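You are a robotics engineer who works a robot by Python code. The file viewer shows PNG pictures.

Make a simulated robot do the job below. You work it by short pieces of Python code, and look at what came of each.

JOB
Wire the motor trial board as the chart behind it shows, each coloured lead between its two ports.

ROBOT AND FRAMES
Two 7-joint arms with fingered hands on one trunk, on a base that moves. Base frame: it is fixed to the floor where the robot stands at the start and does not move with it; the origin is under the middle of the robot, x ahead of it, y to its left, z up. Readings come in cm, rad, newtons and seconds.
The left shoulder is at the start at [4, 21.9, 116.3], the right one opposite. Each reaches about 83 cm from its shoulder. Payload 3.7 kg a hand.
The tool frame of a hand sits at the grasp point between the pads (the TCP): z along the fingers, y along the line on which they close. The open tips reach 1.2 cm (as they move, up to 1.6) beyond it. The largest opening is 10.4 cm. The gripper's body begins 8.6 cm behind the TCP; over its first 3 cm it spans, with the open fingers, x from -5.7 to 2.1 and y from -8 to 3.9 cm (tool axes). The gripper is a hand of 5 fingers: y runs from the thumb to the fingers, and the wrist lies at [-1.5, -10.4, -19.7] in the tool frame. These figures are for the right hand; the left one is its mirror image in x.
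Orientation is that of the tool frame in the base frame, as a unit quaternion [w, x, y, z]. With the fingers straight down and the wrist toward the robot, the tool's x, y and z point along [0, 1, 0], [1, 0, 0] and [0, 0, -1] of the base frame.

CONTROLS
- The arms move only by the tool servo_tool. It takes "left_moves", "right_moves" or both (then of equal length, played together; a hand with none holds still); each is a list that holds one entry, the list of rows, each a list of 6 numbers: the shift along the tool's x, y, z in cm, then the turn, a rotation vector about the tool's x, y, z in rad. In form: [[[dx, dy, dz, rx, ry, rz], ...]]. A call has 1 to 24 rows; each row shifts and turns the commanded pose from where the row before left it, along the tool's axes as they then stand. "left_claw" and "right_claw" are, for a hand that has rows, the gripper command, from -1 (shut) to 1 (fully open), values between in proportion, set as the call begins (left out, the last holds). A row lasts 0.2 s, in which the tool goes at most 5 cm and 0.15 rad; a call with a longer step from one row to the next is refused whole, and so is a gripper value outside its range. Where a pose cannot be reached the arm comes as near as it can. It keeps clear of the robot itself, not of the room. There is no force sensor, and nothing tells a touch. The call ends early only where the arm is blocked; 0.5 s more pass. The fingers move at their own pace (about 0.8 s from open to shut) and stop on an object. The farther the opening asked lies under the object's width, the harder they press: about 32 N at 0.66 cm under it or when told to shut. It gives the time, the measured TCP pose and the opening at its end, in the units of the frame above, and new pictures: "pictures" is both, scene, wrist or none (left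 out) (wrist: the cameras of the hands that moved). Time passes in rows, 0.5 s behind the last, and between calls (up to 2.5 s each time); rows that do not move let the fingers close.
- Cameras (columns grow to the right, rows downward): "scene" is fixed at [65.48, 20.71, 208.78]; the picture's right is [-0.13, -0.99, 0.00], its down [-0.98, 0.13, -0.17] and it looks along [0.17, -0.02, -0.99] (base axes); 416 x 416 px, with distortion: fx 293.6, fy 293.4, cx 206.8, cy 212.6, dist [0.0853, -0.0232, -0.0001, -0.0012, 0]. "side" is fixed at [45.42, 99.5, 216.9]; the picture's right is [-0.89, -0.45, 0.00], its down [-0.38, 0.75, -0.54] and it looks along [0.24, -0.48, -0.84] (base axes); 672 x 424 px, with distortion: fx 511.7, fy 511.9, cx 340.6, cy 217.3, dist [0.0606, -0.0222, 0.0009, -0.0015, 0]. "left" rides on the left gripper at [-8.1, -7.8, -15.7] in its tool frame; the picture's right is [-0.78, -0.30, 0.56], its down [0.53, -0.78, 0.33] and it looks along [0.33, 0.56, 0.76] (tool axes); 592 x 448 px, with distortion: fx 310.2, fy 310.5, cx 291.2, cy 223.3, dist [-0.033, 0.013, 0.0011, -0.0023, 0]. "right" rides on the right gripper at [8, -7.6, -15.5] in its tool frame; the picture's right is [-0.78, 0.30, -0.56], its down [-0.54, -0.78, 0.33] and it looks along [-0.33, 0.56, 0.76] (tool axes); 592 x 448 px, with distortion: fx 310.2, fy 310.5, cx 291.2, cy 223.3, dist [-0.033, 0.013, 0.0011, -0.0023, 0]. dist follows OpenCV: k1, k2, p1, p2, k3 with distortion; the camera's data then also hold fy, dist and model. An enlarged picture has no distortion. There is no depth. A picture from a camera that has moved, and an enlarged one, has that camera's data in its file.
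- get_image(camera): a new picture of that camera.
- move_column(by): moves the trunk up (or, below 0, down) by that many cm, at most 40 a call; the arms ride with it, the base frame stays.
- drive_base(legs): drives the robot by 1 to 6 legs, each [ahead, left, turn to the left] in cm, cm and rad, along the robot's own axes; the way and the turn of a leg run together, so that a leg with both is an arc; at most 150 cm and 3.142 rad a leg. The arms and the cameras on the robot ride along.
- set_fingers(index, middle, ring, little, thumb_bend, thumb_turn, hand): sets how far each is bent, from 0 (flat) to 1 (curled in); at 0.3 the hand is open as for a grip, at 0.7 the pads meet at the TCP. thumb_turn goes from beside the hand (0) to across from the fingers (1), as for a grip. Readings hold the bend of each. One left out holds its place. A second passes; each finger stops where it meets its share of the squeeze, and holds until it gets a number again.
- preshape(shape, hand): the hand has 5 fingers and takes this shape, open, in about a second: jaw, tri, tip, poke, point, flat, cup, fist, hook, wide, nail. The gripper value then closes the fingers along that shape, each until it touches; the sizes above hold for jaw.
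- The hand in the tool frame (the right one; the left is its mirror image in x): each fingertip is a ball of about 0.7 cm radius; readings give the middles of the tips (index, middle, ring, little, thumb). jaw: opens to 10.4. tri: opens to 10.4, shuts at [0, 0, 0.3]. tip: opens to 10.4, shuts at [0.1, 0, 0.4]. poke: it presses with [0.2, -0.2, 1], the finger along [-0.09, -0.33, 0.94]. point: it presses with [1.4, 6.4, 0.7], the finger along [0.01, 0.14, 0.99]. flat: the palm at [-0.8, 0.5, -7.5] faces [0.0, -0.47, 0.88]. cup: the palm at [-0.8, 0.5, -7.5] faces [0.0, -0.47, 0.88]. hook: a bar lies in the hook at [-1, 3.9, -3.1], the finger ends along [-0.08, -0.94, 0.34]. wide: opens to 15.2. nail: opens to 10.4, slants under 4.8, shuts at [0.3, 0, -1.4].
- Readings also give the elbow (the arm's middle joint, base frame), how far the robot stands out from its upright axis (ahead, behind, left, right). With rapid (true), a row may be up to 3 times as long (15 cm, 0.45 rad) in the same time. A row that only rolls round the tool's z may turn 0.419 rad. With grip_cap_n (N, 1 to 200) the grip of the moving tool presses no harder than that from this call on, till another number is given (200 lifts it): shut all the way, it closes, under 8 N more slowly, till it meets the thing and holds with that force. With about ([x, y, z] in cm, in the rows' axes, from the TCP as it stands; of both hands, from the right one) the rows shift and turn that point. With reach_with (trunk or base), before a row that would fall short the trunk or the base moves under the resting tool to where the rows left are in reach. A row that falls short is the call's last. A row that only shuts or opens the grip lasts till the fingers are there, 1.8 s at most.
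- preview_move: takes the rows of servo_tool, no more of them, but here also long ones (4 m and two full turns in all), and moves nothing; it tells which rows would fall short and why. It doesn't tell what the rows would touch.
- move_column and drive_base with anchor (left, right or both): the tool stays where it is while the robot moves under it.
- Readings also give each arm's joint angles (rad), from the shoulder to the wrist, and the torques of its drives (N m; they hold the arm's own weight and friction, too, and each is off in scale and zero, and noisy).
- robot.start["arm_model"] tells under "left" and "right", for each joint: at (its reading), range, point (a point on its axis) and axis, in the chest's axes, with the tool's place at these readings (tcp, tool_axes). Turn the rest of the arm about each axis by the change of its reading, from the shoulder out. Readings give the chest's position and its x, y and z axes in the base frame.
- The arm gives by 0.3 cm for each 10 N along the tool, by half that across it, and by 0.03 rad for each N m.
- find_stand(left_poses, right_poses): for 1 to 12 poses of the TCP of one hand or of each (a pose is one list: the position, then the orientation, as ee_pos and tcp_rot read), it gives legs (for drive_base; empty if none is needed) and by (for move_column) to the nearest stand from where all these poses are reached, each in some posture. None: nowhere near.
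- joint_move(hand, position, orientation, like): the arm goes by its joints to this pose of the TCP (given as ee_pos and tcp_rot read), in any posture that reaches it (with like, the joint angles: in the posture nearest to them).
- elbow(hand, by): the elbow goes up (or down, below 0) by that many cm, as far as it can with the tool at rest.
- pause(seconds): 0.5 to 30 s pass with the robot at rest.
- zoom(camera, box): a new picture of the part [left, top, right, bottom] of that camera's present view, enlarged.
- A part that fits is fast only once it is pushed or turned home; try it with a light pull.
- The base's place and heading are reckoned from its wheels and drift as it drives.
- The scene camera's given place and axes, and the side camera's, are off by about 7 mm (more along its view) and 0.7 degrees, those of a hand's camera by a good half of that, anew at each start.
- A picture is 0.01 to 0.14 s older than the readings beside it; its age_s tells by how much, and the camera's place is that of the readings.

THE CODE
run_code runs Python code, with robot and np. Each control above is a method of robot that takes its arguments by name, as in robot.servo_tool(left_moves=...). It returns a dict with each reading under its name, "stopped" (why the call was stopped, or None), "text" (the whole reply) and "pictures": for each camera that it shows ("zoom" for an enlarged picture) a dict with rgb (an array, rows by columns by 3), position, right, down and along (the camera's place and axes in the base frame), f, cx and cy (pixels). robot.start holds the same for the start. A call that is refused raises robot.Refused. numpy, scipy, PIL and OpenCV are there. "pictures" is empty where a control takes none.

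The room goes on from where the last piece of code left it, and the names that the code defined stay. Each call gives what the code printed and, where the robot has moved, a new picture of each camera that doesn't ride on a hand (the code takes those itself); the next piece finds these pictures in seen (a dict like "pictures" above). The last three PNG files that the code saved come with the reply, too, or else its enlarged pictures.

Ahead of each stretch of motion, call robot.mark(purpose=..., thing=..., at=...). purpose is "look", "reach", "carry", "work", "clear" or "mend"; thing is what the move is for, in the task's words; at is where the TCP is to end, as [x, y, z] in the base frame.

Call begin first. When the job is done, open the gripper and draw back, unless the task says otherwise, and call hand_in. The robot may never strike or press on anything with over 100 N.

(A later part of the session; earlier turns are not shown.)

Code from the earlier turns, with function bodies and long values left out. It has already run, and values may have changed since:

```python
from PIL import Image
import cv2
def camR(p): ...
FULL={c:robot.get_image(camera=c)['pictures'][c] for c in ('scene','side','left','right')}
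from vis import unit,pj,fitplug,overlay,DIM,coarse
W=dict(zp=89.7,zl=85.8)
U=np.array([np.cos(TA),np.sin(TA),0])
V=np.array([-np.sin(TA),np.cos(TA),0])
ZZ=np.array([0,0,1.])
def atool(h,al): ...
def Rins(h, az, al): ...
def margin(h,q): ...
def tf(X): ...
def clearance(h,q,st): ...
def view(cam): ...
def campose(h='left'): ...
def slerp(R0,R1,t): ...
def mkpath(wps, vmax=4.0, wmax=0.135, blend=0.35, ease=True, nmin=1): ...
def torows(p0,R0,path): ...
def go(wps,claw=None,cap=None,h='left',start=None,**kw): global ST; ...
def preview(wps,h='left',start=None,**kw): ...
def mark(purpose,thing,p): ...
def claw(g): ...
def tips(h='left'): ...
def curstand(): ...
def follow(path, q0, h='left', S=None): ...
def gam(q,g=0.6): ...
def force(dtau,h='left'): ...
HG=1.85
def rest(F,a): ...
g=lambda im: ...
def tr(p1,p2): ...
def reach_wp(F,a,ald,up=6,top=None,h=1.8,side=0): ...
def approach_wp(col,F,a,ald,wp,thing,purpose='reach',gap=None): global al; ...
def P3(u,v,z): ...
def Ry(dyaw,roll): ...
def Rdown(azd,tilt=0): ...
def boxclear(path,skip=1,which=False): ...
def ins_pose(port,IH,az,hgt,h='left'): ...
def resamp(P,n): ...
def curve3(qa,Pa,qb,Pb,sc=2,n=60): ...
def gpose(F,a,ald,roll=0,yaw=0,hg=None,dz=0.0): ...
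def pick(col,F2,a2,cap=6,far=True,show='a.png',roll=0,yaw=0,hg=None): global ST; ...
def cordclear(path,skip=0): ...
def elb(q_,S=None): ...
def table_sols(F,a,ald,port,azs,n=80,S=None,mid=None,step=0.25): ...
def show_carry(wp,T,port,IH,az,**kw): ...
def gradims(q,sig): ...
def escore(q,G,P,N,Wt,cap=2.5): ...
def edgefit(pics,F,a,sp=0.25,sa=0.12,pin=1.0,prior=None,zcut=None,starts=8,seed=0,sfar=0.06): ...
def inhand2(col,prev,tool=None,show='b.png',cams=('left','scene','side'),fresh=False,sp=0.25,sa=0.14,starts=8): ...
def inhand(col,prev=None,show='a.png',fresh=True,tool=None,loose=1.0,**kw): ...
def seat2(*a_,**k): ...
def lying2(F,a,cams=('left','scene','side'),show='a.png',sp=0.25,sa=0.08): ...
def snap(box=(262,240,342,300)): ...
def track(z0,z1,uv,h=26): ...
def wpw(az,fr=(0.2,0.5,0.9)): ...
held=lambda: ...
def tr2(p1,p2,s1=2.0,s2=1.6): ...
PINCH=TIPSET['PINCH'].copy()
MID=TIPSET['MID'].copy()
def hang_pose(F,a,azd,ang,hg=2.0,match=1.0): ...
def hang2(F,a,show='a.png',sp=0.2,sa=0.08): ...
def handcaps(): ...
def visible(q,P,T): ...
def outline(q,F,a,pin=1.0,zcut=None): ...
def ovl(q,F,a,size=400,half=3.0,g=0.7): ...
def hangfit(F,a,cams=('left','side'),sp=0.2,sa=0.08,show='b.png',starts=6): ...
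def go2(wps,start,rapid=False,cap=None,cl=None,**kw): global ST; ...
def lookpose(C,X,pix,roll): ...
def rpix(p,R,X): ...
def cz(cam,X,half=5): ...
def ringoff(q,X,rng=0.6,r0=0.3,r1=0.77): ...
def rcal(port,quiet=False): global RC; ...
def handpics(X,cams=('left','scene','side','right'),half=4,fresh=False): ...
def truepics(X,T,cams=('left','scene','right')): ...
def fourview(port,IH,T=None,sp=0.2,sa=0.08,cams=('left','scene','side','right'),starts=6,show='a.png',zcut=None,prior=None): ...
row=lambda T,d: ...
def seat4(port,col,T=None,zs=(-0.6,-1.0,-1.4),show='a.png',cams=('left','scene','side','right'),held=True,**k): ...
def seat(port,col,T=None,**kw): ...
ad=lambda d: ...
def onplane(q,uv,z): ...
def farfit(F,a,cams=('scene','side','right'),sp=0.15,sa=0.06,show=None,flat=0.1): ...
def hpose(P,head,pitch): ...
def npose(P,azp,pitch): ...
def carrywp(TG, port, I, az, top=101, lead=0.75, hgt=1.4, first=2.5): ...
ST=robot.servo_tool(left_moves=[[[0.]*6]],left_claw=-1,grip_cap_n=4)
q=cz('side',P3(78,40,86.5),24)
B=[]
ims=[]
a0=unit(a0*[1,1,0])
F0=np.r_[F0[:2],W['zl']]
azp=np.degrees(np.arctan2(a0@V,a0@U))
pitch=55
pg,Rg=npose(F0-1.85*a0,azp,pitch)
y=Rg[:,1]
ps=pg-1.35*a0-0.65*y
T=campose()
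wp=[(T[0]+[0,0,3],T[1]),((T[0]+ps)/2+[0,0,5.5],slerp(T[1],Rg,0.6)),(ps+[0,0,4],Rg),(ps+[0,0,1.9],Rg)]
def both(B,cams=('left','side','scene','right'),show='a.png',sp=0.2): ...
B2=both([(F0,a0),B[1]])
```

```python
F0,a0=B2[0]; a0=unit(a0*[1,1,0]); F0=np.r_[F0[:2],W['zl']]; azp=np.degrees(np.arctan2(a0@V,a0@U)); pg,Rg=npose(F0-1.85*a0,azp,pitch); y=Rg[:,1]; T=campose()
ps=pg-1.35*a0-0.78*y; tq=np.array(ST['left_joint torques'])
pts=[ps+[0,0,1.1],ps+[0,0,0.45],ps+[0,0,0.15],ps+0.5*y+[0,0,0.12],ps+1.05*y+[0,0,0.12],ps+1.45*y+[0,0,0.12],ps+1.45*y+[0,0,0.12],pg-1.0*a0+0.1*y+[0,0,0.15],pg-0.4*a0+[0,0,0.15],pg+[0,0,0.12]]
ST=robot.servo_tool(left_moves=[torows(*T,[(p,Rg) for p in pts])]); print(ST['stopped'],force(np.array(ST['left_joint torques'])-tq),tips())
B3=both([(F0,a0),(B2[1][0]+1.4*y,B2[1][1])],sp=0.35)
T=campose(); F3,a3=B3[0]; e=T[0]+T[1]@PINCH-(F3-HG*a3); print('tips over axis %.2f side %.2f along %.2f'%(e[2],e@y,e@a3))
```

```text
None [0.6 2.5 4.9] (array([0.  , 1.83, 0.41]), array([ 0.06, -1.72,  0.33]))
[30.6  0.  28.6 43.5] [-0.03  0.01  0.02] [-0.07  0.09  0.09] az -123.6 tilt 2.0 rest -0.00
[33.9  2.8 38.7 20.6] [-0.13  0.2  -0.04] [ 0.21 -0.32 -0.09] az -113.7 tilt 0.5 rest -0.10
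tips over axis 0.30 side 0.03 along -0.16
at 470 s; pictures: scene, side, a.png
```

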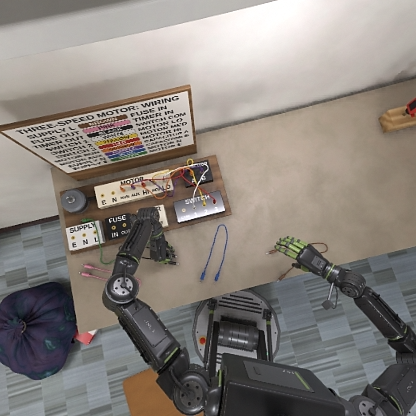

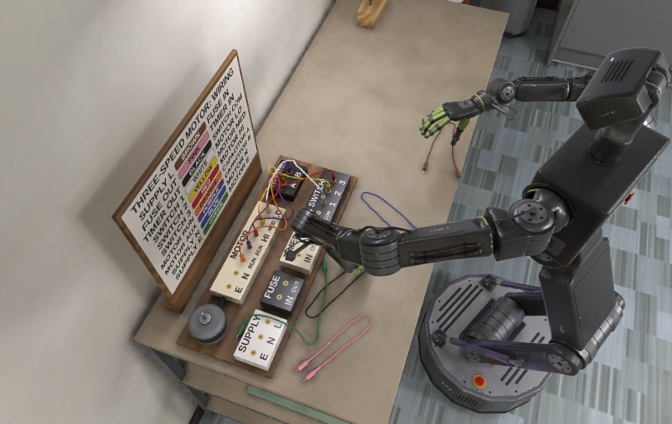

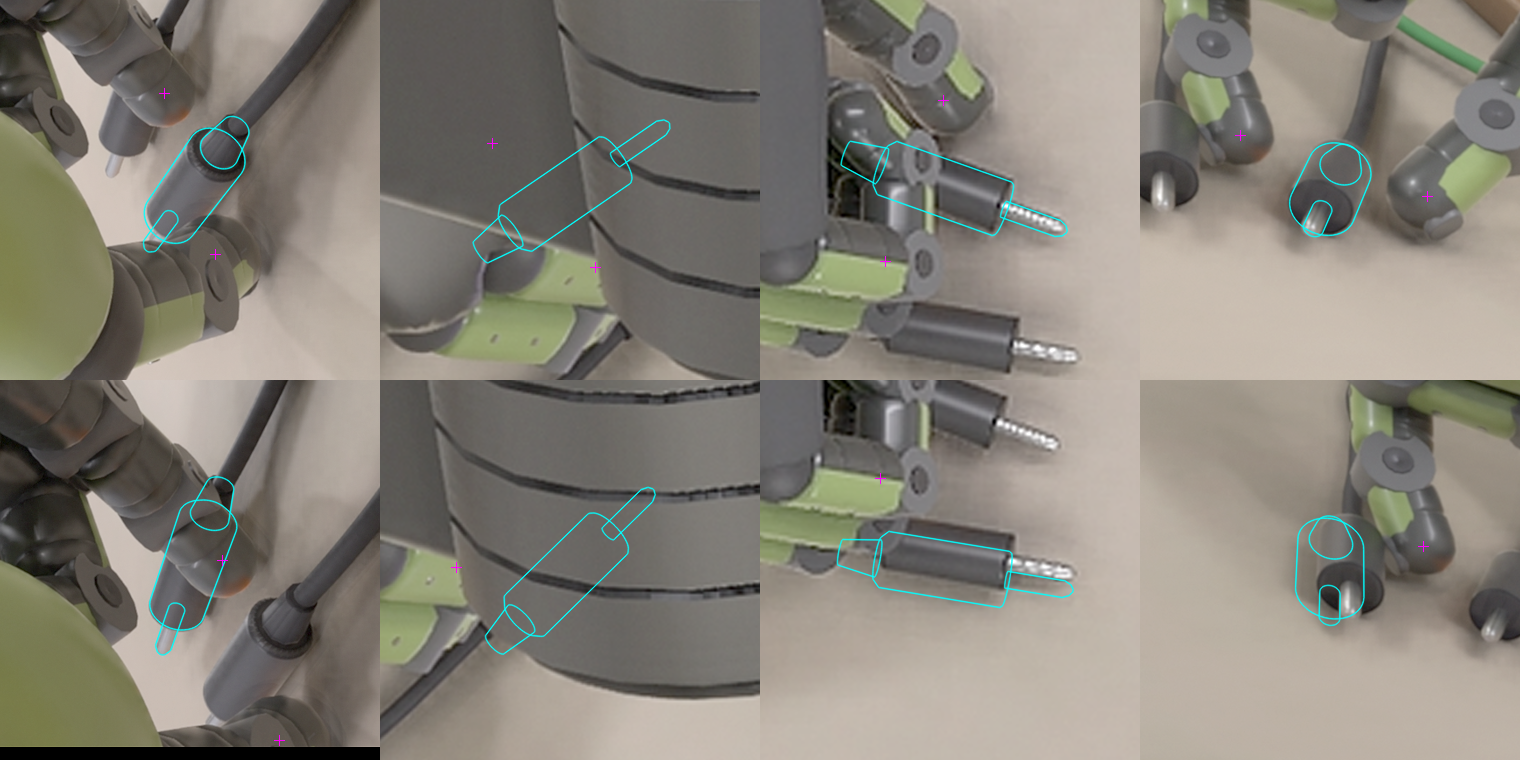

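```python
ST=robot.servo_tool(left_moves=[[row(T,-0.16*ZZ+0.15*a3),[0.]*6,[0.]*6,[0.]*6]],left_claw=-1,grip_cap_n=7); print(ST['left_finger_gap'],tips(),force(np.array(ST['left_joint torques'])-tq))
view('left'); T=campose(); IH=inhand2('black',(T[1].T@(F3-T[0]),T[1].T@a3),cams=('left','scene','right'),show='a.png',sp=0.2,sa=0.08); TG=campose()
for az in (-12,-20,-30):
    wp=carrywp(TG,'WC',IH,az,top=99.5); show_carry(wp,TG,'WC',IH,az,vmax=3.5,wmax=0.14)
```

```text
0.29 (array([0.09, 1.27, 0.5 ]), array([ 0.01, -1.  ,  0.36])) [-3.7  5.4 16.2]
inhand2 al 56.1 yaw 0.0 h 1.60 off -0.19 y 0.04 tip [2.45 0.18 2.27] [-0.1   0.04 -0.01] [23.  21.9 32. ] [-83.7, -81.0, -79.2, -74.7]
-12 18 e 0.00 [ 0.8   0.83 -1.16  1.82 -0.03 -1.8   2.94] mg 0.04 ac 4.4 (2.24, 14, (11, 20)) {'yellow': 6.1, 'red': 9.4, 'purple': 7.6, 'orange': 8.4} every row is in reach
-20 19 e 0.00 [ 0.84  0.94 -1.25  1.89 -0.   -1.65  2.95] mg 0.04 ac 4.3 (2.65, 15, (11, 20)) {'yellow': 6.6, 'red': 9.9, 'purple': 7.6, 'orange': 8.2} every row is in reach
-30 20 e 0.00 [ 0.91  1.06 -1.36  1.94  0.01 -1.44  2.95] mg 0.05 ac 4.2 (3.05, 16, (2, 0)) {'yellow': 7.2, 'red': 9.9, 'purple': 7.3, 'orange': 7.9} every row is in reach
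at 471 s; pictures: scene, side, a.png
```

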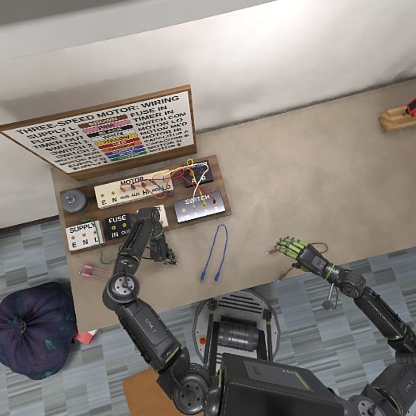

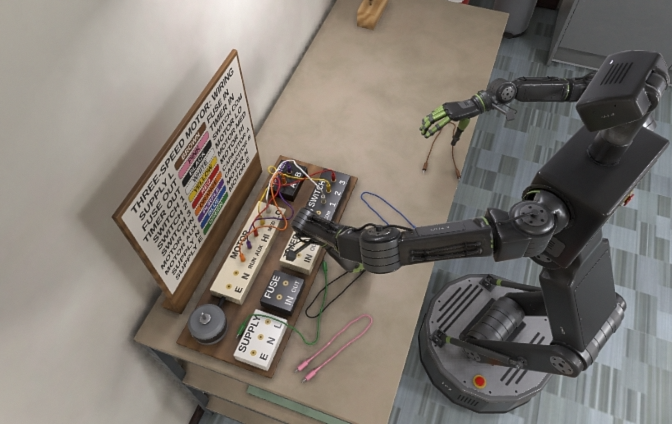

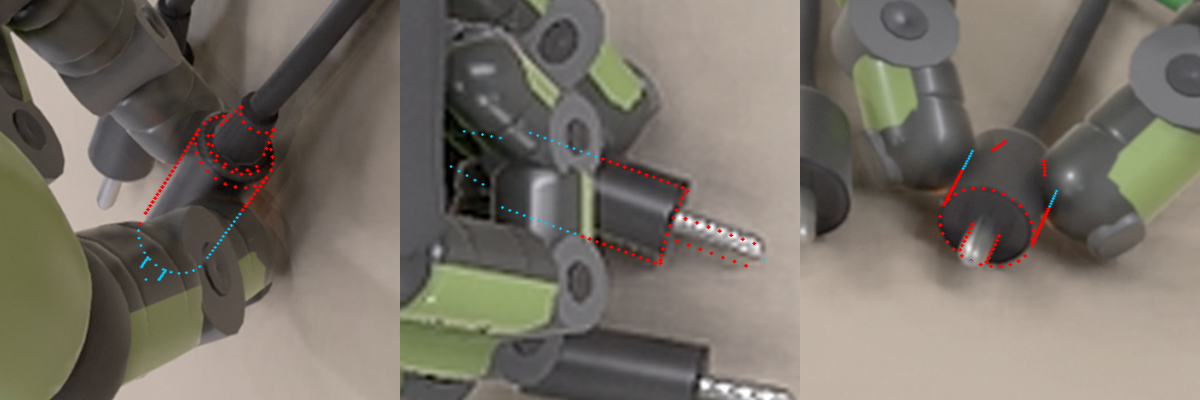

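```python
az=-15; wp=carrywp(TG,'WC',IH,az,top=99.0,hgt=1.5); assert show_carry(wp,TG,'WC',IH,az,vmax=3.5,wmax=0.135)
mark('carry','black lead to SWITCH COM',wp[-1][0]); go2(wp,TG,cap=11,vmax=3.5,wmax=0.135); print(held())
if held(): T,IH2,pics=fourview('WC',IH,sp=0.3,sa=0.14,starts=12)
```

```text
-15 19 e 0.00 [ 0.82  0.87 -1.19  1.85 -0.01 -1.75  2.94] mg 0.04 ac 4.3 (2.45, 15, (11, 20)) {'yellow': 6.3, 'red': 9.6, 'purple': 7.7, 'orange': 8.2} every row is in reach
go2 19 rows; off [-0.02  0.11  0.05] gap 0.0 clock 475.3 q [ 0.89  0.9  -1.29  1.86  0.03 -1.75  3.01] (array([-0.18,  0.63,  0.43]), array([ 0.1 , -0.62,  0.29]))
False
at 475 s; pictures: scene, side
```

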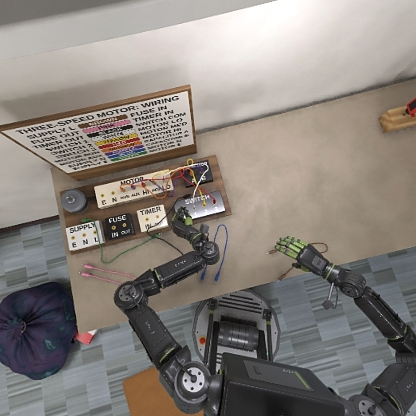

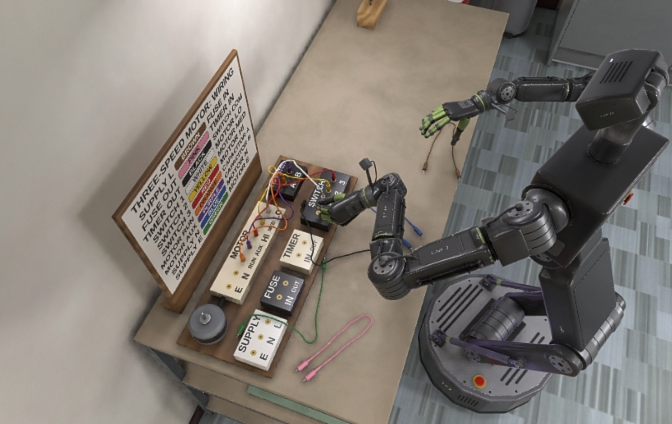

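```python
view('left'); view('side'); view('scene'); view('right')
q=cz('side',P3(88,27,88),17); Image.fromarray(cv2.resize(gam(q,0.65)['rgb'],None,fx=2,fy=2,interpolation=cv2.INTER_CUBIC)).save('a.png')
q=cz('scene',P3(88,27,88),17); q2=cz('right',P3(86,25,89),12)
Image.fromarray(np.hstack([cv2.resize(gam(q,0.65)['rgb'],(760,760),interpolation=cv2.INTER_CUBIC),cv2.resize(gam(q2,0.65)['rgb'],(1000,760),interpolation=cv2.INTER_CUBIC)])).save('b.png')
Image.fromarray(cv2.resize(gam(FULL['left'],0.65)['rgb'],None,fx=1.6,fy=1.6,interpolation=cv2.INTER_CUBIC)).save('c.png')
```

```text
at 475 s; pictures: a.png, b.png, c.png
```

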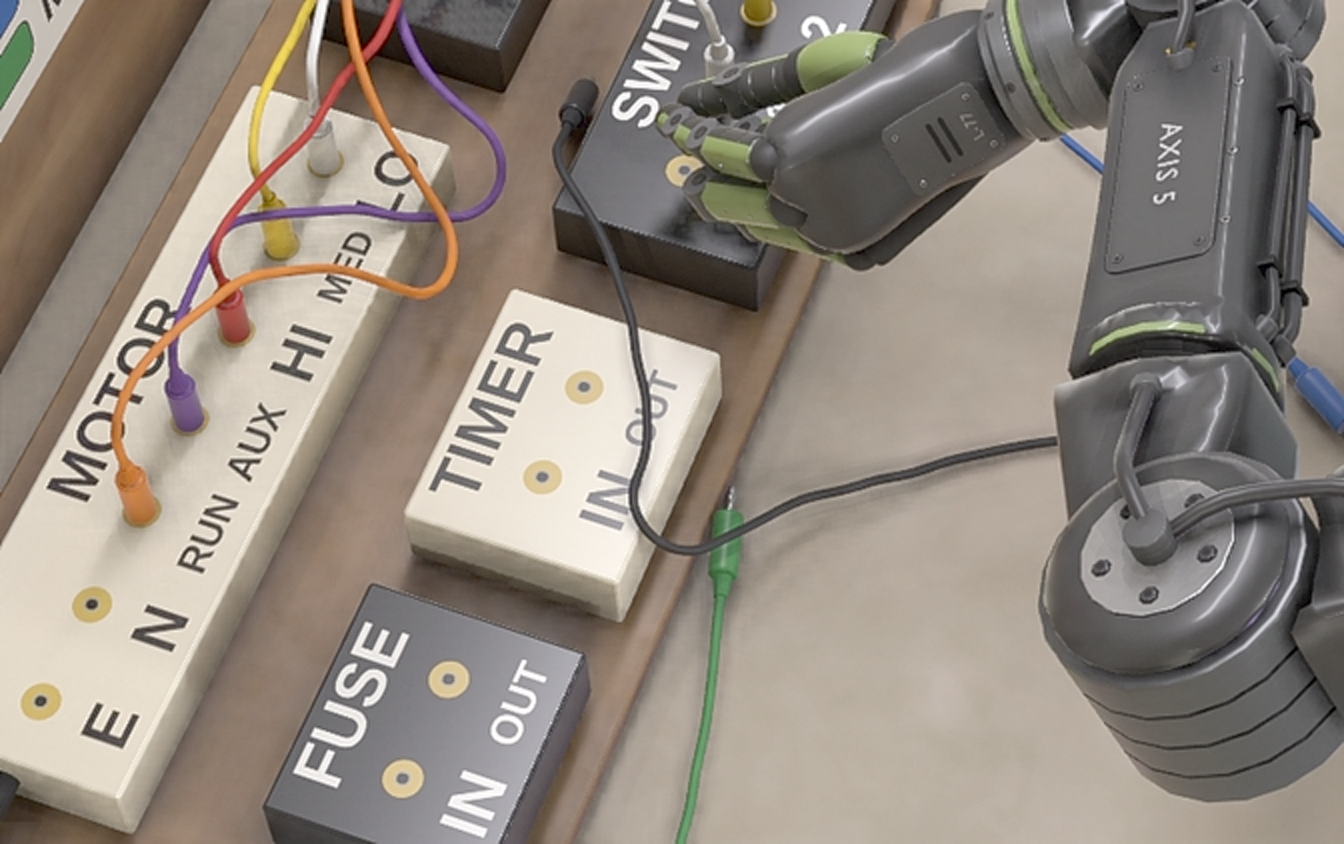

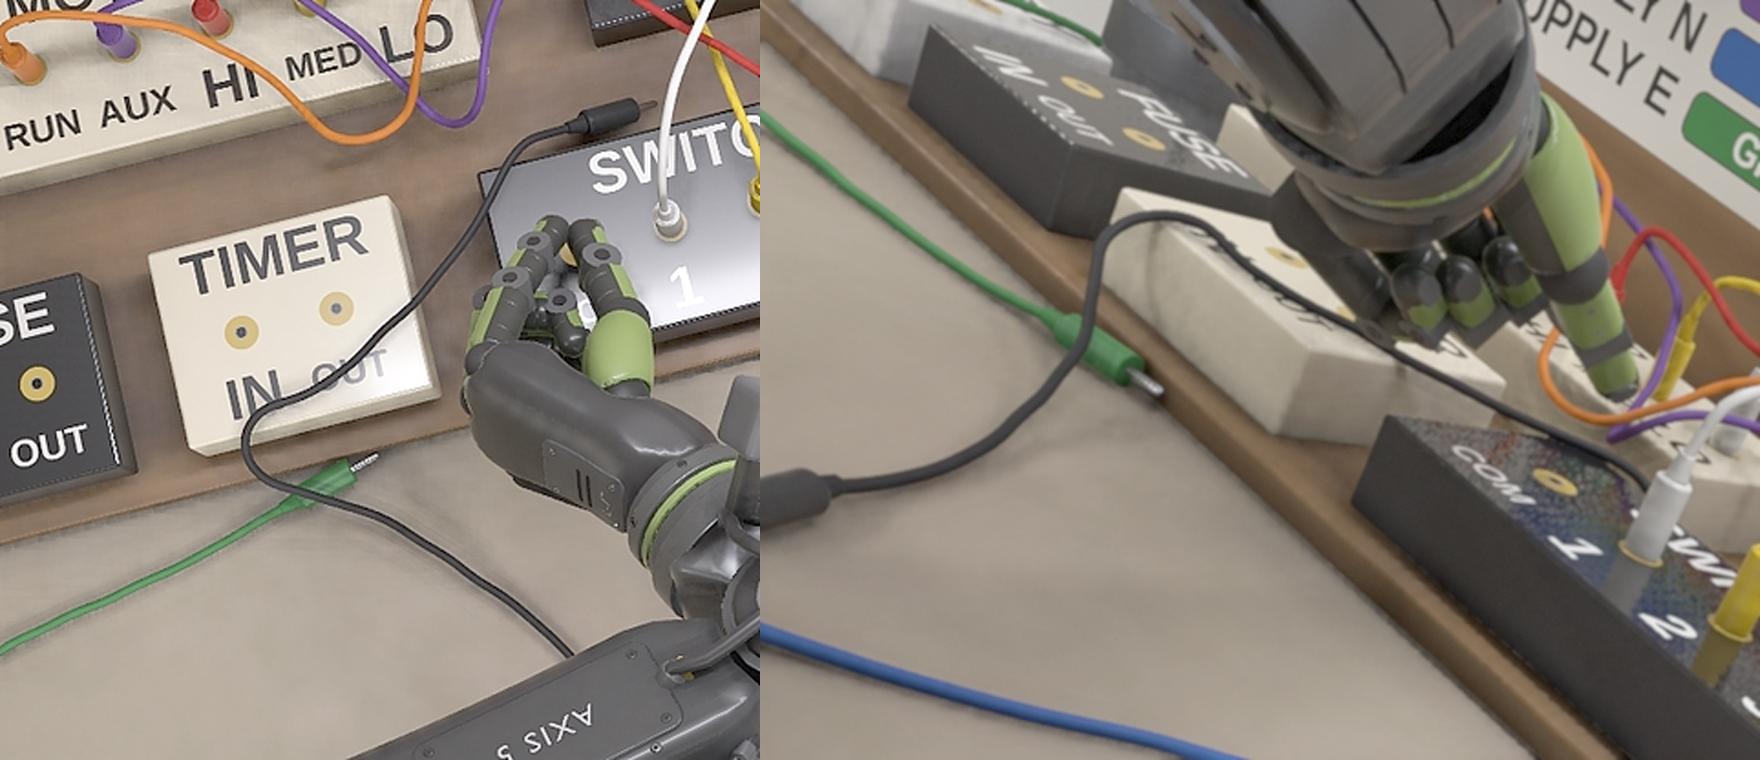

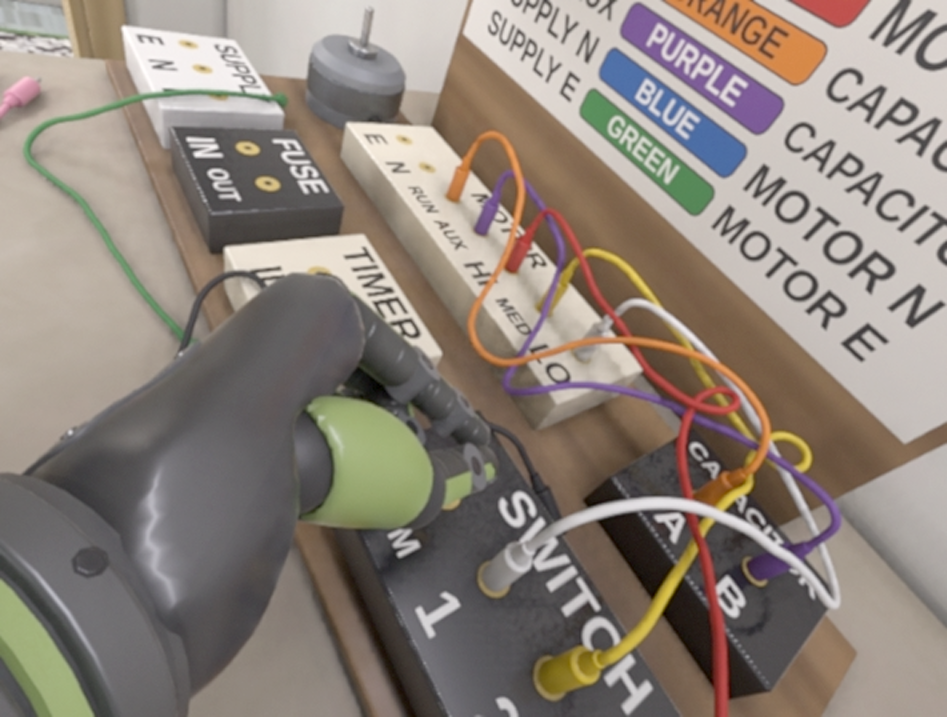

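```python
qs1=cz('side',P3(88,27,88),17); qs2=cz('scene',P3(88,27,88),17); k2=760/qs2['rgb'].shape[1]
def ray(q,uv): return q['position'],unit(camR(q)@np.array([(uv[0]-q['cx'])/q['f'],(uv[1]-q['cy'])/q['f'],1]))
def tri(*rays):
    A=sum(np.eye(3)-np.outer(d,d) for c,d in rays); b=sum((np.eye(3)-np.outer(d,d))@c for c,d in rays); return np.linalg.solve(A,b)
Fk=tri(ray(qs1,np.array([585,86])/2),ray(qs2,np.array([636,108])/k2)); Sk=tri(ray(qs1,np.array([573,116])/2),ray(qs2,np.array([584,124])/k2)); print(tf(Fk),Fk[2],tf(Sk),Sk[2],np.linalg.norm(Fk-Sk))
pics=[dict(cz(c,(Fk+Sk)/2,4),far=0,ign=None) for c in ('scene','side')]; F1,a1,inf=edgefit(pics,Fk,unit(Fk-Sk),sp=0.3,sa=0.15,starts=8,pin=0.3)
print(tf(F1).round(2),F1[2].round(2),'az %.0f tilt %.0f'%(np.degrees(np.arctan2(a1@V,a1@U)),np.degrees(np.arcsin(a1[2]))),inf['sc'],'pinch',tf(F1-1.85*a1).round(2),(F1-1.85*a1)[2].round(2)); K0=(F1,a1)
Image.fromarray(np.hstack([overlay(gam(q,0.6),F1,a1,size=450,half=5) for q in pics])).save('a.png')
q=cz('right',P3(73,27,86.5),8); Image.fromarray(cv2.resize(gam(q,0.7)['rgb'],None,fx=1.5,fy=1.5,interpolation=cv2.INTER_CUBIC)).save('b.png')
```

```text
[97.364 12.784] 87.85819091131185 [96.86  15.236] 89.25425235540187 2.865987277747438
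[97.31 12.98] 87.89 az -80 tilt -30 [55.3 51.1] pinch [97.04 14.56] 88.82
at 475 s; pictures: a.png, b.png
```

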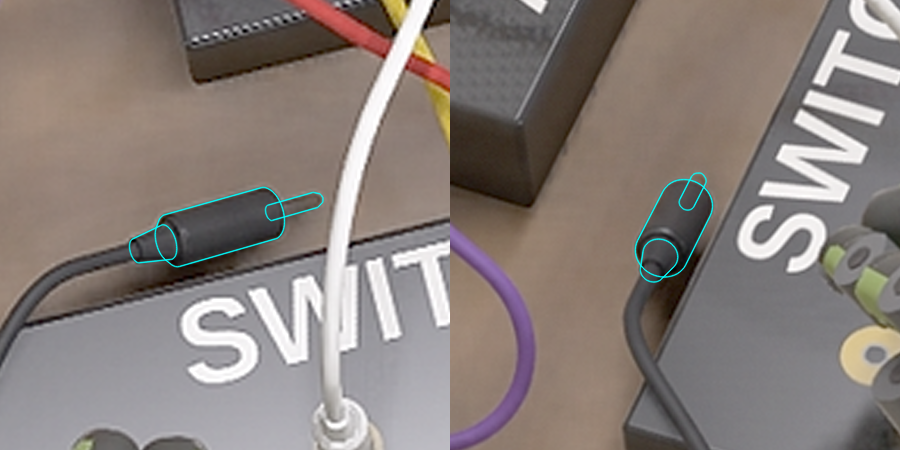

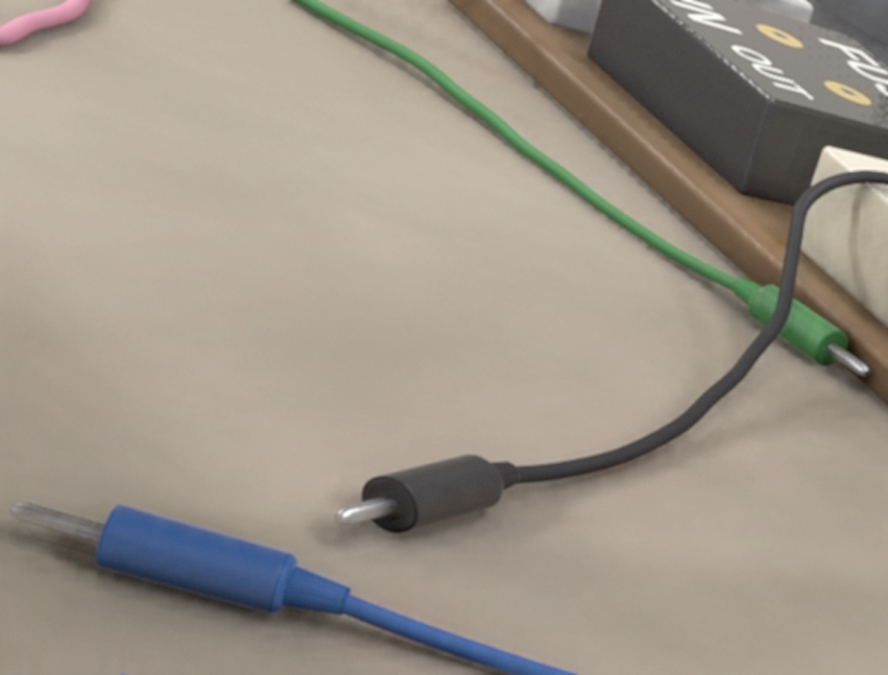

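```python
qs3=cz('right',P3(86,25,89),12); k3=1000/qs3['rgb'].shape[1]
pl_sc=np.array([(570,655),(500,590),(440,555),(385,520),(330,500),(285,487),(258,472),(246,445),(252,420),(275,403),(320,383),(360,350),(400,312),(440,270),(480,225),(505,175),(525,143),(570,128)])/k2
pl_r=(np.array([(835,487),(900,480),(980,452),(1040,400),(1080,345),(1095,285),(1105,240),(1135,217),(1185,216),(1220,235),(1270,278),(1340,320),(1420,370),(1500,415),(1580,450),(1640,480)])-[760,0])/k3
pl_sd=np.array([(1055,442),(950,458),(880,480),(800,497),(750,525),(700,550),(665,547),(640,520),(636,490),(645,440),(643,380),(630,310),(610,250),(580,205),(560,160),(565,130)])/2
def dense(pl,n=12): return np.vstack([np.linspace(a_,b_,n) for a_,b_ in zip(pl[:-1],pl[1:])])
def lift3(q,pl,others,zr=(86,97)):
    out=[]
    for uv in pl:
        P=np.array([onplane(q,uv,z_) for z_ in np.arange(*zr,0.05)]); c=0
        for q2,pl2 in others:
            ppc=q2['f']/((P[0]-q2['position'])@camR(q2)[:,2]); c=c+(np.linalg.norm(pj(q2,P)[:,None]-dense(pl2)[None],axis=-1).min(1)/ppc)**2
        out.append(np.r_[P[c.argmin()],np.sqrt(c.min())])
    return np.array(out)
C3=lift3(qs2,pl_sc,[(qs3,pl_r),(qs1,pl_sd)])
for c in C3: print(tf(c[:3]).round(1),c[2].round(1),c[3].round(2))
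```

```text
[74.  21.7] 86.3 0.29
[77.6 24. ] 86.5 0.32
[79.8 26.2] 87.1 0.15
[81.8 28.1] 87.9 0.23
[83.3 30.3] 88.3 0.21
[84.2 32. ] 89.1 0.1
[85.1 32.8] 89.9 0.09
[86.2 33. ] 90.6 0.1
[87.2 32.4] 91.0 0.14
[87.7 31.3] 91.0 0.15
[88.1 29.2] 90.8 0.06
[89.1 27.2] 90.8 0.13
[90.3 25.1] 90.6 0.18
[91.7 23. ] 90.5 0.19
[93.3 20.8] 90.4 0.24
[95.2 19.2] 90.5 0.1
[96.4 18. ] 90.5 0.27
[96.5 15.9] 90.6 2.29
at 475 s; pictures: 2775_zoom.png
```

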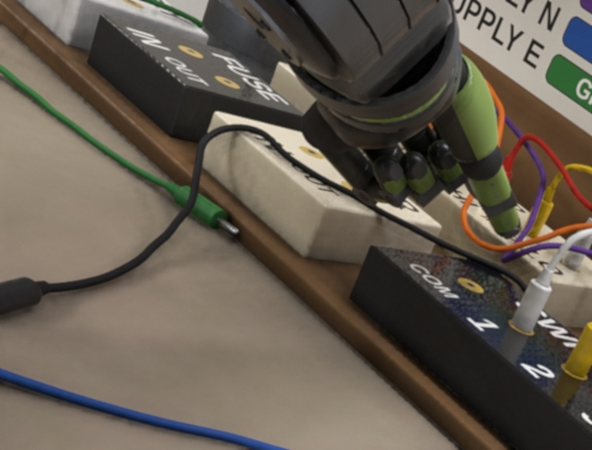

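```python
def cpose(P,head,pitch,zt=-0.65):
    R=Rins('left',np.radians(head),np.radians(90-pitch)); return P-R@np.array([-0.05,0,zt]),R
Cp=P3(85.0,32.7,89.85); T=campose()
for head,pitch in ((10,62),(0,62),(0,55)):
    Tc_=cpose(Cp,head,pitch); back=lambda T_,d:(T_[0]-d*T_[1][:,2],T_[1])
    wp=[(T[0]+[0,0,2.5]-2*U,T[1]),((T[0]+back(Tc_,7)[0])/2+[0,0,2],slerp(T[1],Tc_[1],0.6)),back(Tc_,6),back(Tc_,3.2)]
    lift=[Tc_,cpose(P3(85,32,94),head-5,pitch),cpose(P3(88.5,26,104),-30,60),cpose(P3(89,23,113),-55,58),cpose(P3(83,25,117.5),-70,58),cpose(P3(76.5,27,114),-75,58)]
    lay=[cpose(P3(77,27,109.5),-75,58),cpose(P3(85,29,107.5),-75,60),cpose(P3(92,31.5,103),-75,62),cpose(P3(96,33,98),-75,64)]
    p1=mkpath([T]+wp); p2=mkpath([wp[-1]]+lift+lay); qs,e=follow(p1+p2,ST['left_joint angles'])
    print(head,pitch,len(p1),len(p2),'e %.2f'%e,qs[len(p1)].round(2),qs[-1].round(2),'mg %.2f ac %.1f'%(min(margin('left',x) for x in qs[3:]),min(clearance('left',x,curstand()) for x in qs)),boxclear(p1+p2,1,True),cordclear(p2),preview(wp+lift,start=T)['text'].split('\n')[0][:150])
```

```text
10 62 8 22 e 0.02 [ 0.86  1.11 -1.18  1.79  0.61 -1.89  2.95] [ 1.01  1.41 -1.19  1.45  1.28 -0.64  1.  ] mg 0.03 ac 13.7 (2.07, 8, (11, 1)) {'yellow': 10.7, 'red': 7.9, 'purple': 7.2, 'orange': 4.8} every row is in reach
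0 62 8 21 e 0.00 [ 0.53  1.11 -0.81  1.88  0.42 -1.85  2.71] [ 0.73  1.39 -0.86  1.45  1.24 -0.7   0.97] mg 0.04 ac 15.0 (2.24, 8, (10, 1)) {'yellow': 10.7, 'red': 7.9, 'purple': 7.2, 'orange': 4.8} every row is in reach
0 55 7 21 e 0.00 [ 0.46  1.12 -0.8   1.93  0.31 -1.81  2.82] [ 0.7   1.38 -0.82  1.45  1.24 -0.7   0.97] mg 0.06 ac 14.3 (2.38, 7, (10, 1)) {'yellow': 10.7, 'red': 7.9, 'purple': 7.2, 'orange': 4.8} every row is in reach
at 475 s; pictures: scene, side
```

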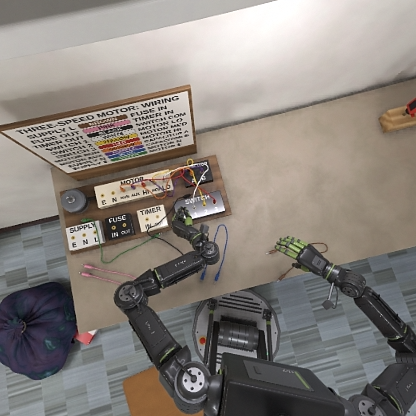

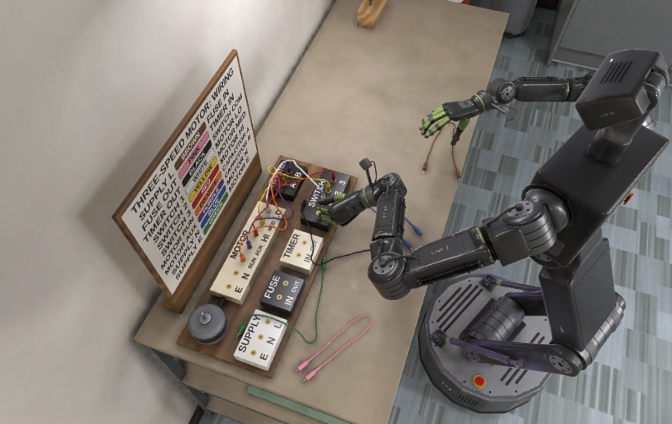

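```python
head,pitch=5,62; Tc_=cpose(Cp,head,pitch)
wp=[(T[0]+[0,0,2.5]-2*U,T[1]),((T[0]+back(Tc_,7)[0])/2+[0,0,2],slerp(T[1],Tc_[1],0.6)),back(Tc_,6),back(Tc_,3.0)]
mark('mend','black lead out of the trench',Tc_[0]); go(wp,start=T,claw=claw(1.7),cap=4); view('left'); view('right'); view('side'); T=campose(); print(tips())
tp_=[Tc_[0]+Tc_[1]@t for t in tips()]; ims=[]
for c in ('left','right','side'):
    q=cz(c,Cp,5); im=cv2.resize(gam(q,0.65)['rgb'],None,fx=1.5,fy=1.5,interpolation=cv2.INTER_CUBIC)
    for P_,col_ in [(p_,(255,0,255)) for p_ in tp_]+[(c_[:3],(0,255,255)) for c_ in C3[3:11]]+[(Cp,(255,0,0))]: cv2.drawMarker(im,tuple(int(x) for x in pj(q,P_[None])[0]*1.5),col_,cv2.MARKER_CROSS,10,1)
    h_,w_=im.shape[:2]; ims.append(im[(h_-600)//2:(h_+600)//2,(w_-560)//2:(w_+560)//2])
Image.fromarray(np.hstack(ims)).save('a.png')
```

```text
go 8 rows; off [0.13 0.18 0.08] [ 0.1 -0.4 -0.1] gap 1.56 q [0.67, 1.14, -0.94, 1.91, 0.51, -1.92, 2.83]
(array([-0.18,  1.5 ,  0.46]), array([-0.03, -1.59,  0.3 ]))
at 478 s; pictures: scene, side, a.png
```

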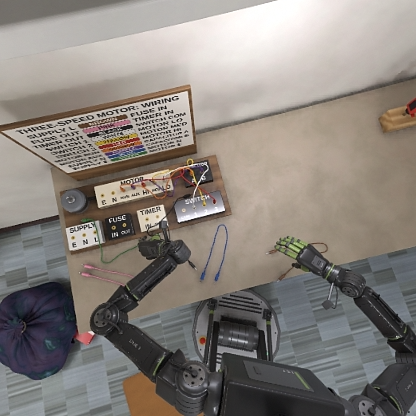

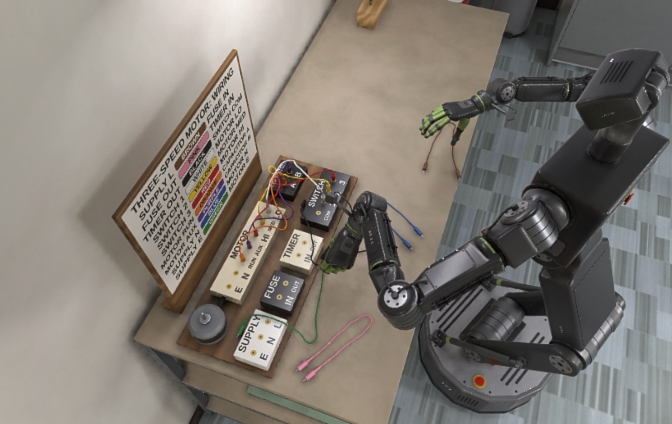

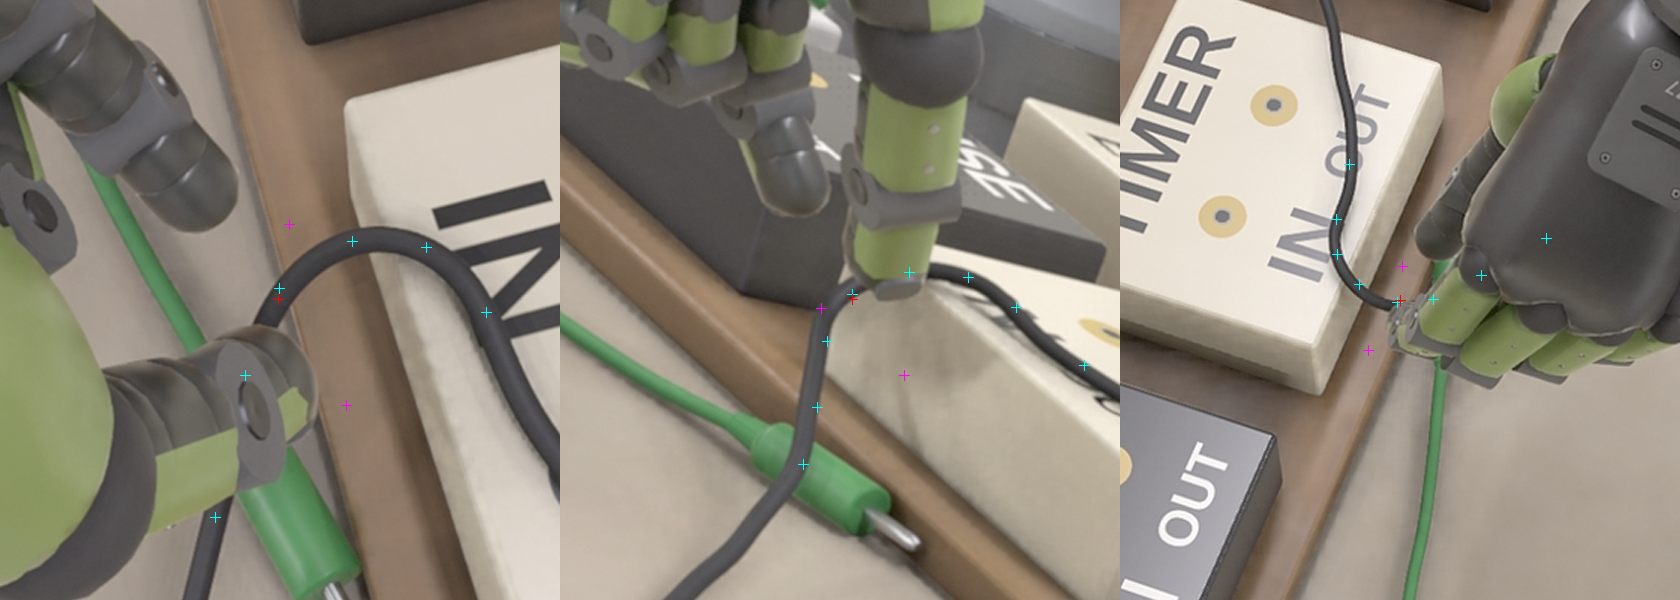

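```python
tq=np.array(ST['left_joint torques']); go([Tc_],start=T,vmax=1.3); print(force(np.array(ST['left_joint torques'])-tq))
ST=robot.servo_tool(left_moves=[[[0.]*6]],left_claw=-1,grip_cap_n=5); print(tips())
view('left'); view('right'); T=campose()
Image.fromarray(np.hstack([gam(cz(c,Cp,5),0.65)['rgb'] for c in ('left','right')])).save('a.png')
```

```text
go 4 rows; off [-0.14  0.03  0.27] [ 0.2  0.1 -0.1] gap 1.56 q [0.65, 1.1, -0.96, 1.82, 0.48, -1.87, 2.82]
[-2.3 -1.5  2.8]
(array([-0.23,  0.56,  0.43]), array([ 0.01, -0.56,  0.39]))
at 480 s; pictures: scene, side, a.png
```

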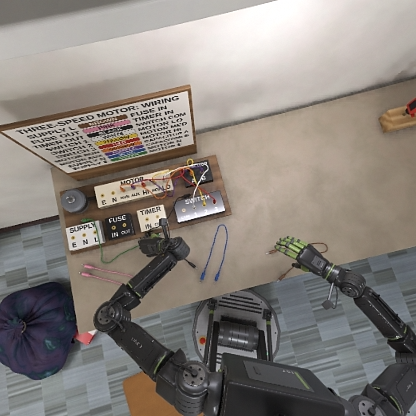

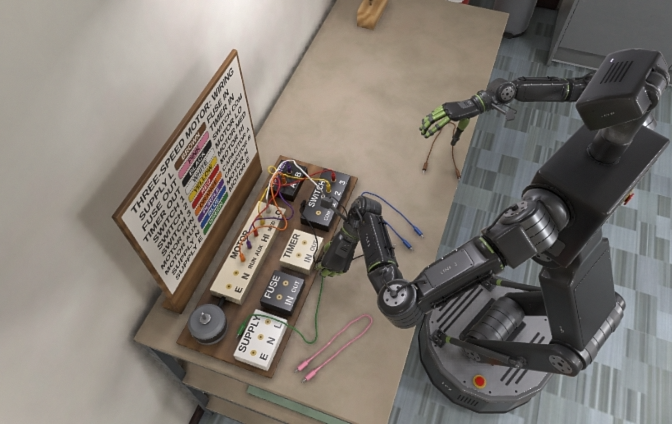

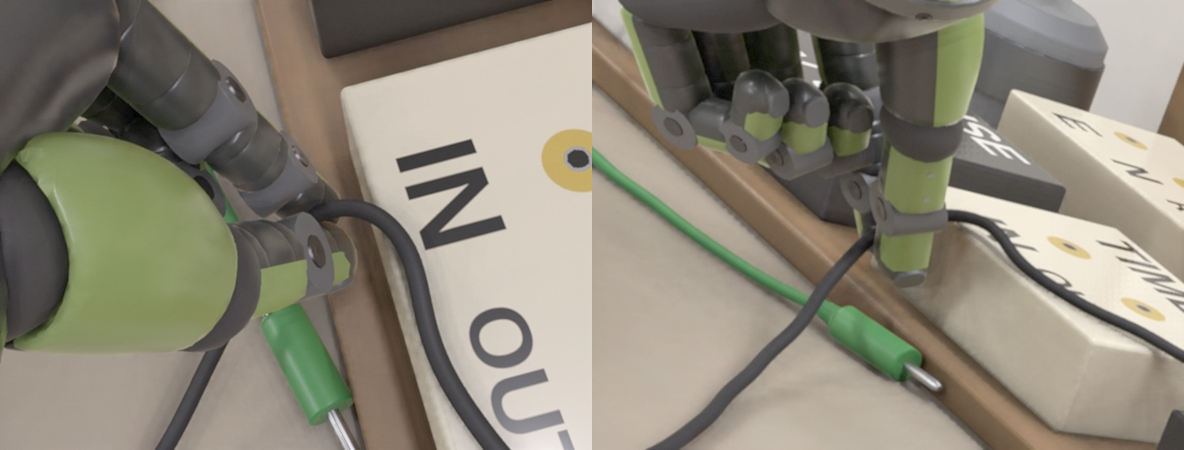

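```python
lift=[cpose(P3(85,32,94),head-5,pitch),cpose(P3(88,26.5,104),-30,60),cpose(P3(88.5,24,112),-52,58),cpose(P3(85,25,117),-68,58)]
mark('mend','black lead out of the trench',lift[-1][0]); go2(lift,T,vmax=3.0,wmax=0.13)
view('left'); view('right'); view('side')
Image.fromarray(np.hstack([cv2.resize(gam(cz(c,P3(86,24,102),18),0.65)['rgb'],(900,684 if c=='right' else 568))[:568] for c in ('side','right')])).save('a.png'); Image.fromarray(gam(FULL['left'],0.7)['rgb']).save('b.png')
```

```text
go2 12 rows; off [0.09 0.11 0.01] gap 0.0 clock 483.4 q [ 0.99  1.58 -0.65  2.07  1.21 -1.23  1.53] (array([-0.13,  0.32,  0.38]), array([-0.01, -0.68,  0.34]))
at 486 s; pictures: scene, side, a.png, b.png
```

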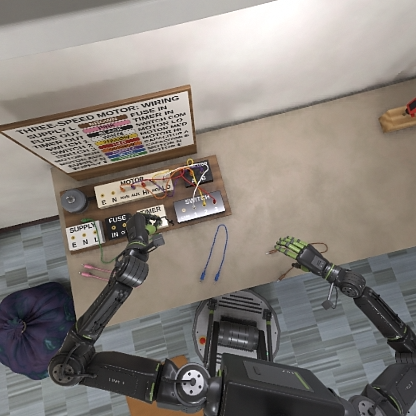

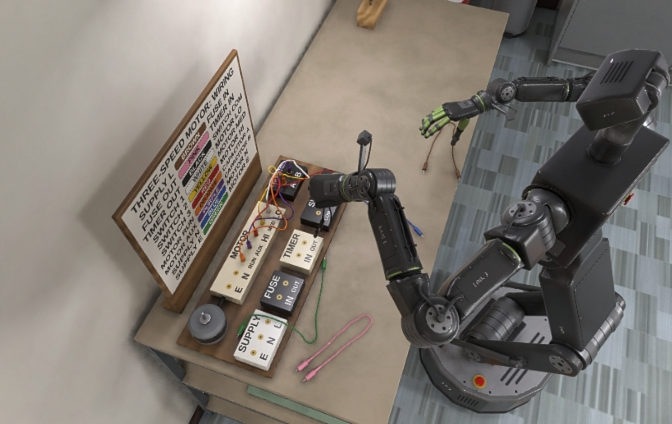

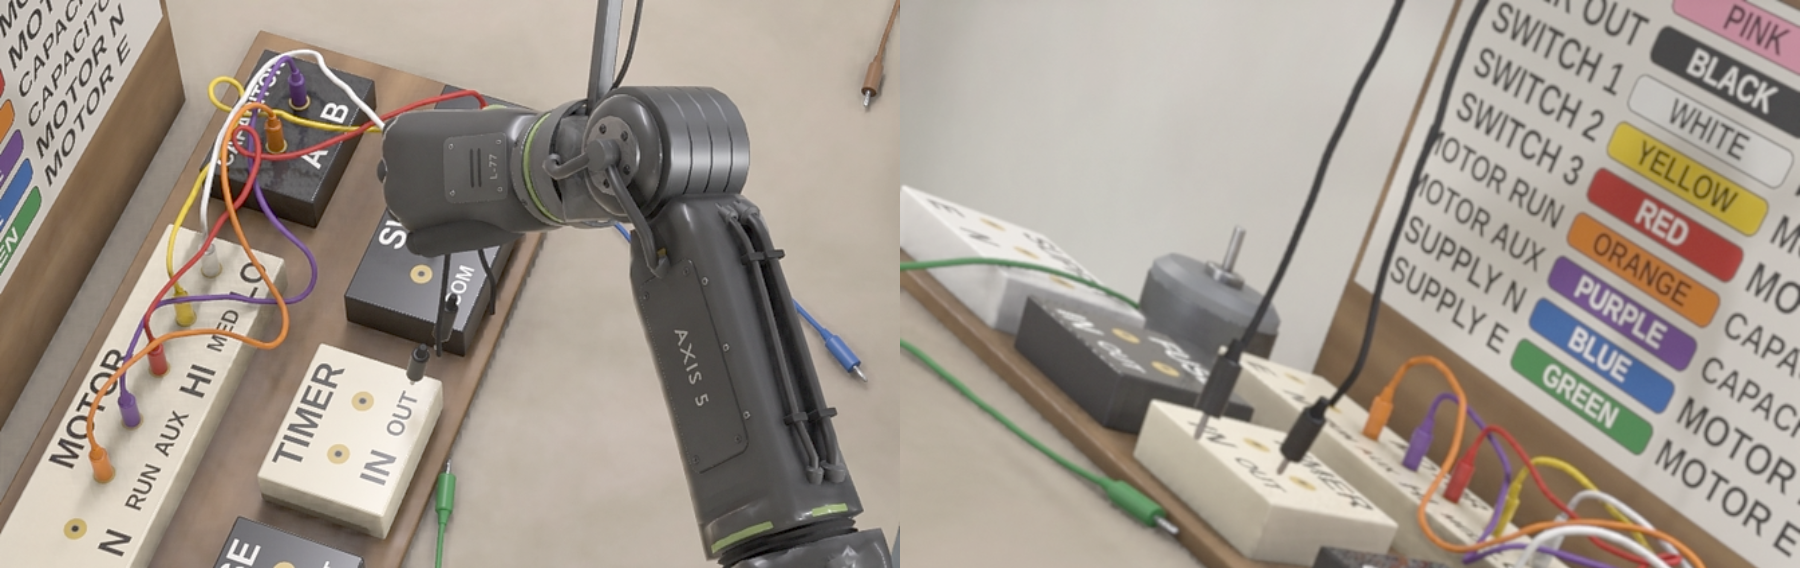

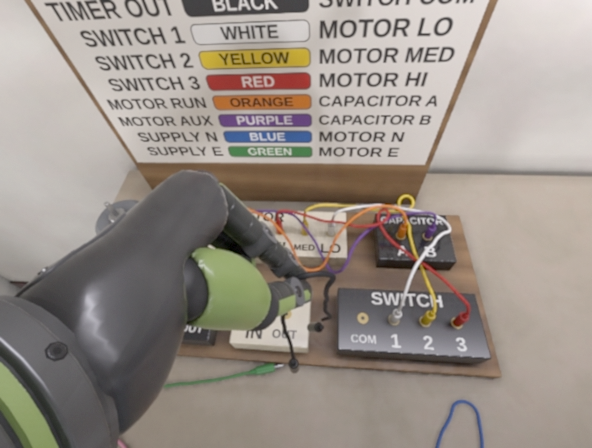

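```python
view('left'); view('right'); view('side'); view('scene')
Xc=P3(86,24.5,96); qa=cz('right',Xc,7); qb=cz('left',Xc,7); qc=cz('side',Xc,7)
Image.fromarray(np.hstack([gam(qa,0.65)['rgb'],gam(qb,0.65)['rgb'],np.vstack([gam(qc,0.65)['rgb'],np.zeros((450-qc['rgb'].shape[0],qc['rgb'].shape[1],3),np.uint8)])])).save('a.png'); print(qa['rgb'].shape,qb['rgb'].shape,qc['rgb'].shape)
```

```text
(450, 592, 3) (450, 592, 3) (422, 672, 3)
at 492 s; pictures: a.png
```

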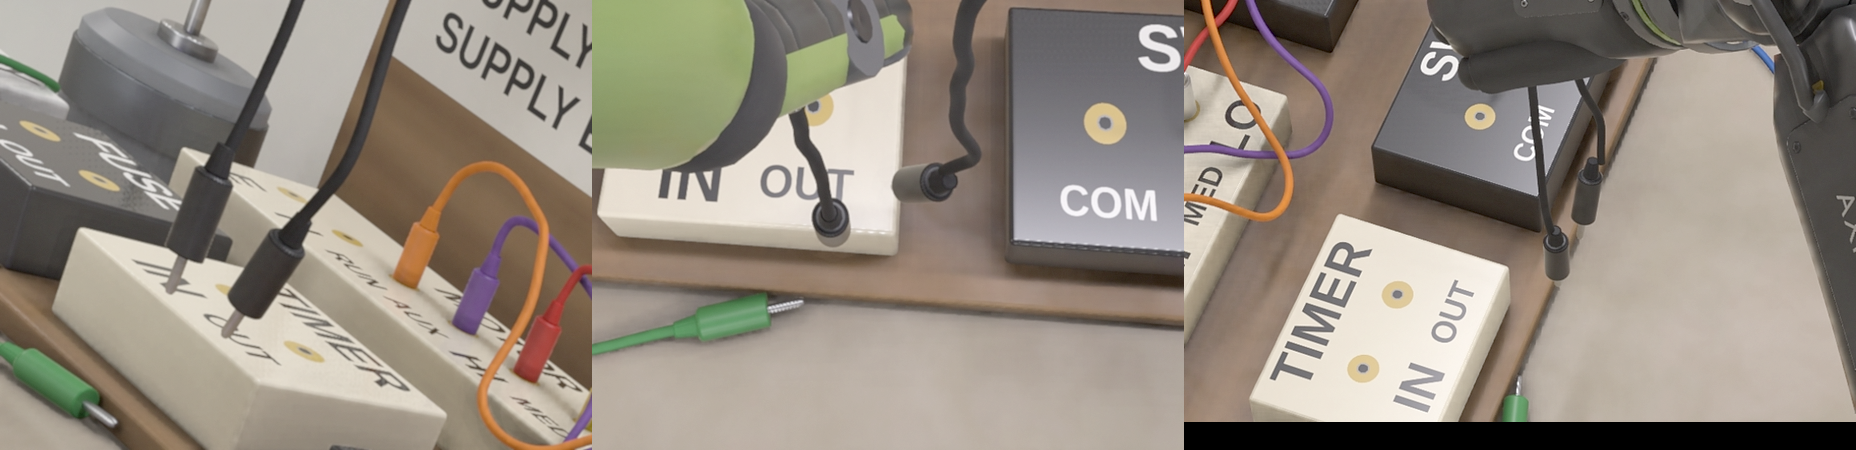

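```python
tA=tri(ray(qa,(173,292)),ray(qc,(374,288))); tB=tri(ray(qa,(226,335)),ray(qc,(398,236))); print(tf(tA),tA[2],tf(tB),tB[2])
T=campose(); hk=T[0]+T[1]@np.array([-0.05,0,-0.65]); Lh=hk[2]-(tA[2]+tB[2])/2; print(Lh); Lh=float(np.clip(Lh,22.5,24))
P0=P3(76.6,27,86.0); dirn=ad(15); hd=-80
seq=mkpath([T,cpose(P0+[0,0,Lh+1.2],hd,58)],vmax=1.35,ease=False)
seq+=[cpose(P0+[0,0,Lh+0.4],hd,58),cpose(P0+0.5*dirn+[0,0,Lh-0.3],hd,58)]
for el in (85,79,72,65,58,51,44,38,33,29.5,28): seq.append(cpose(P0+(Lh-0.5)*(np.cos(np.radians(el))*dirn+np.sin(np.radians(el))*ZZ),hd,58+(90-el)*0.1))
rows=torows(*T,seq); print(len(rows),np.r_[tf(seq[-1][0]),seq[-1][0][2]],cordclear(seq[-3:]),boxclear(seq,1,True),robot.preview_move(left_moves=[rows])['text'].split('\n')[0])
mark('mend','lay the black lead over the TIMER block',seq[-1][0]); ST=robot.servo_tool(left_moves=[rows]); print(ST['stopped'])
view('left'); view('right'); view('side')
Image.fromarray(np.hstack([cv2.resize(gam(cz(c,P3(86,29,90),14),0.65)['rgb'],(900,684 if c=='right' else 568))[:568] for c in ('side','right')])).save('a.png'); Image.fromarray(gam(FULL['left'],0.7)['rgb']).save('b.png')
```

```text
[83.59  25.958] 92.37335885310401 [83.476 22.95 ] 92.49284615229193
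24.64597538403804
21 [96.684 32.136 96.426] {'yellow': 9.4, 'red': 6.6, 'purple': 6.2, 'orange': 3.8} (5.74, 20, (10, 14)) every row is in reach
None
at 499 s; pictures: scene, side, a.png, b.png
```

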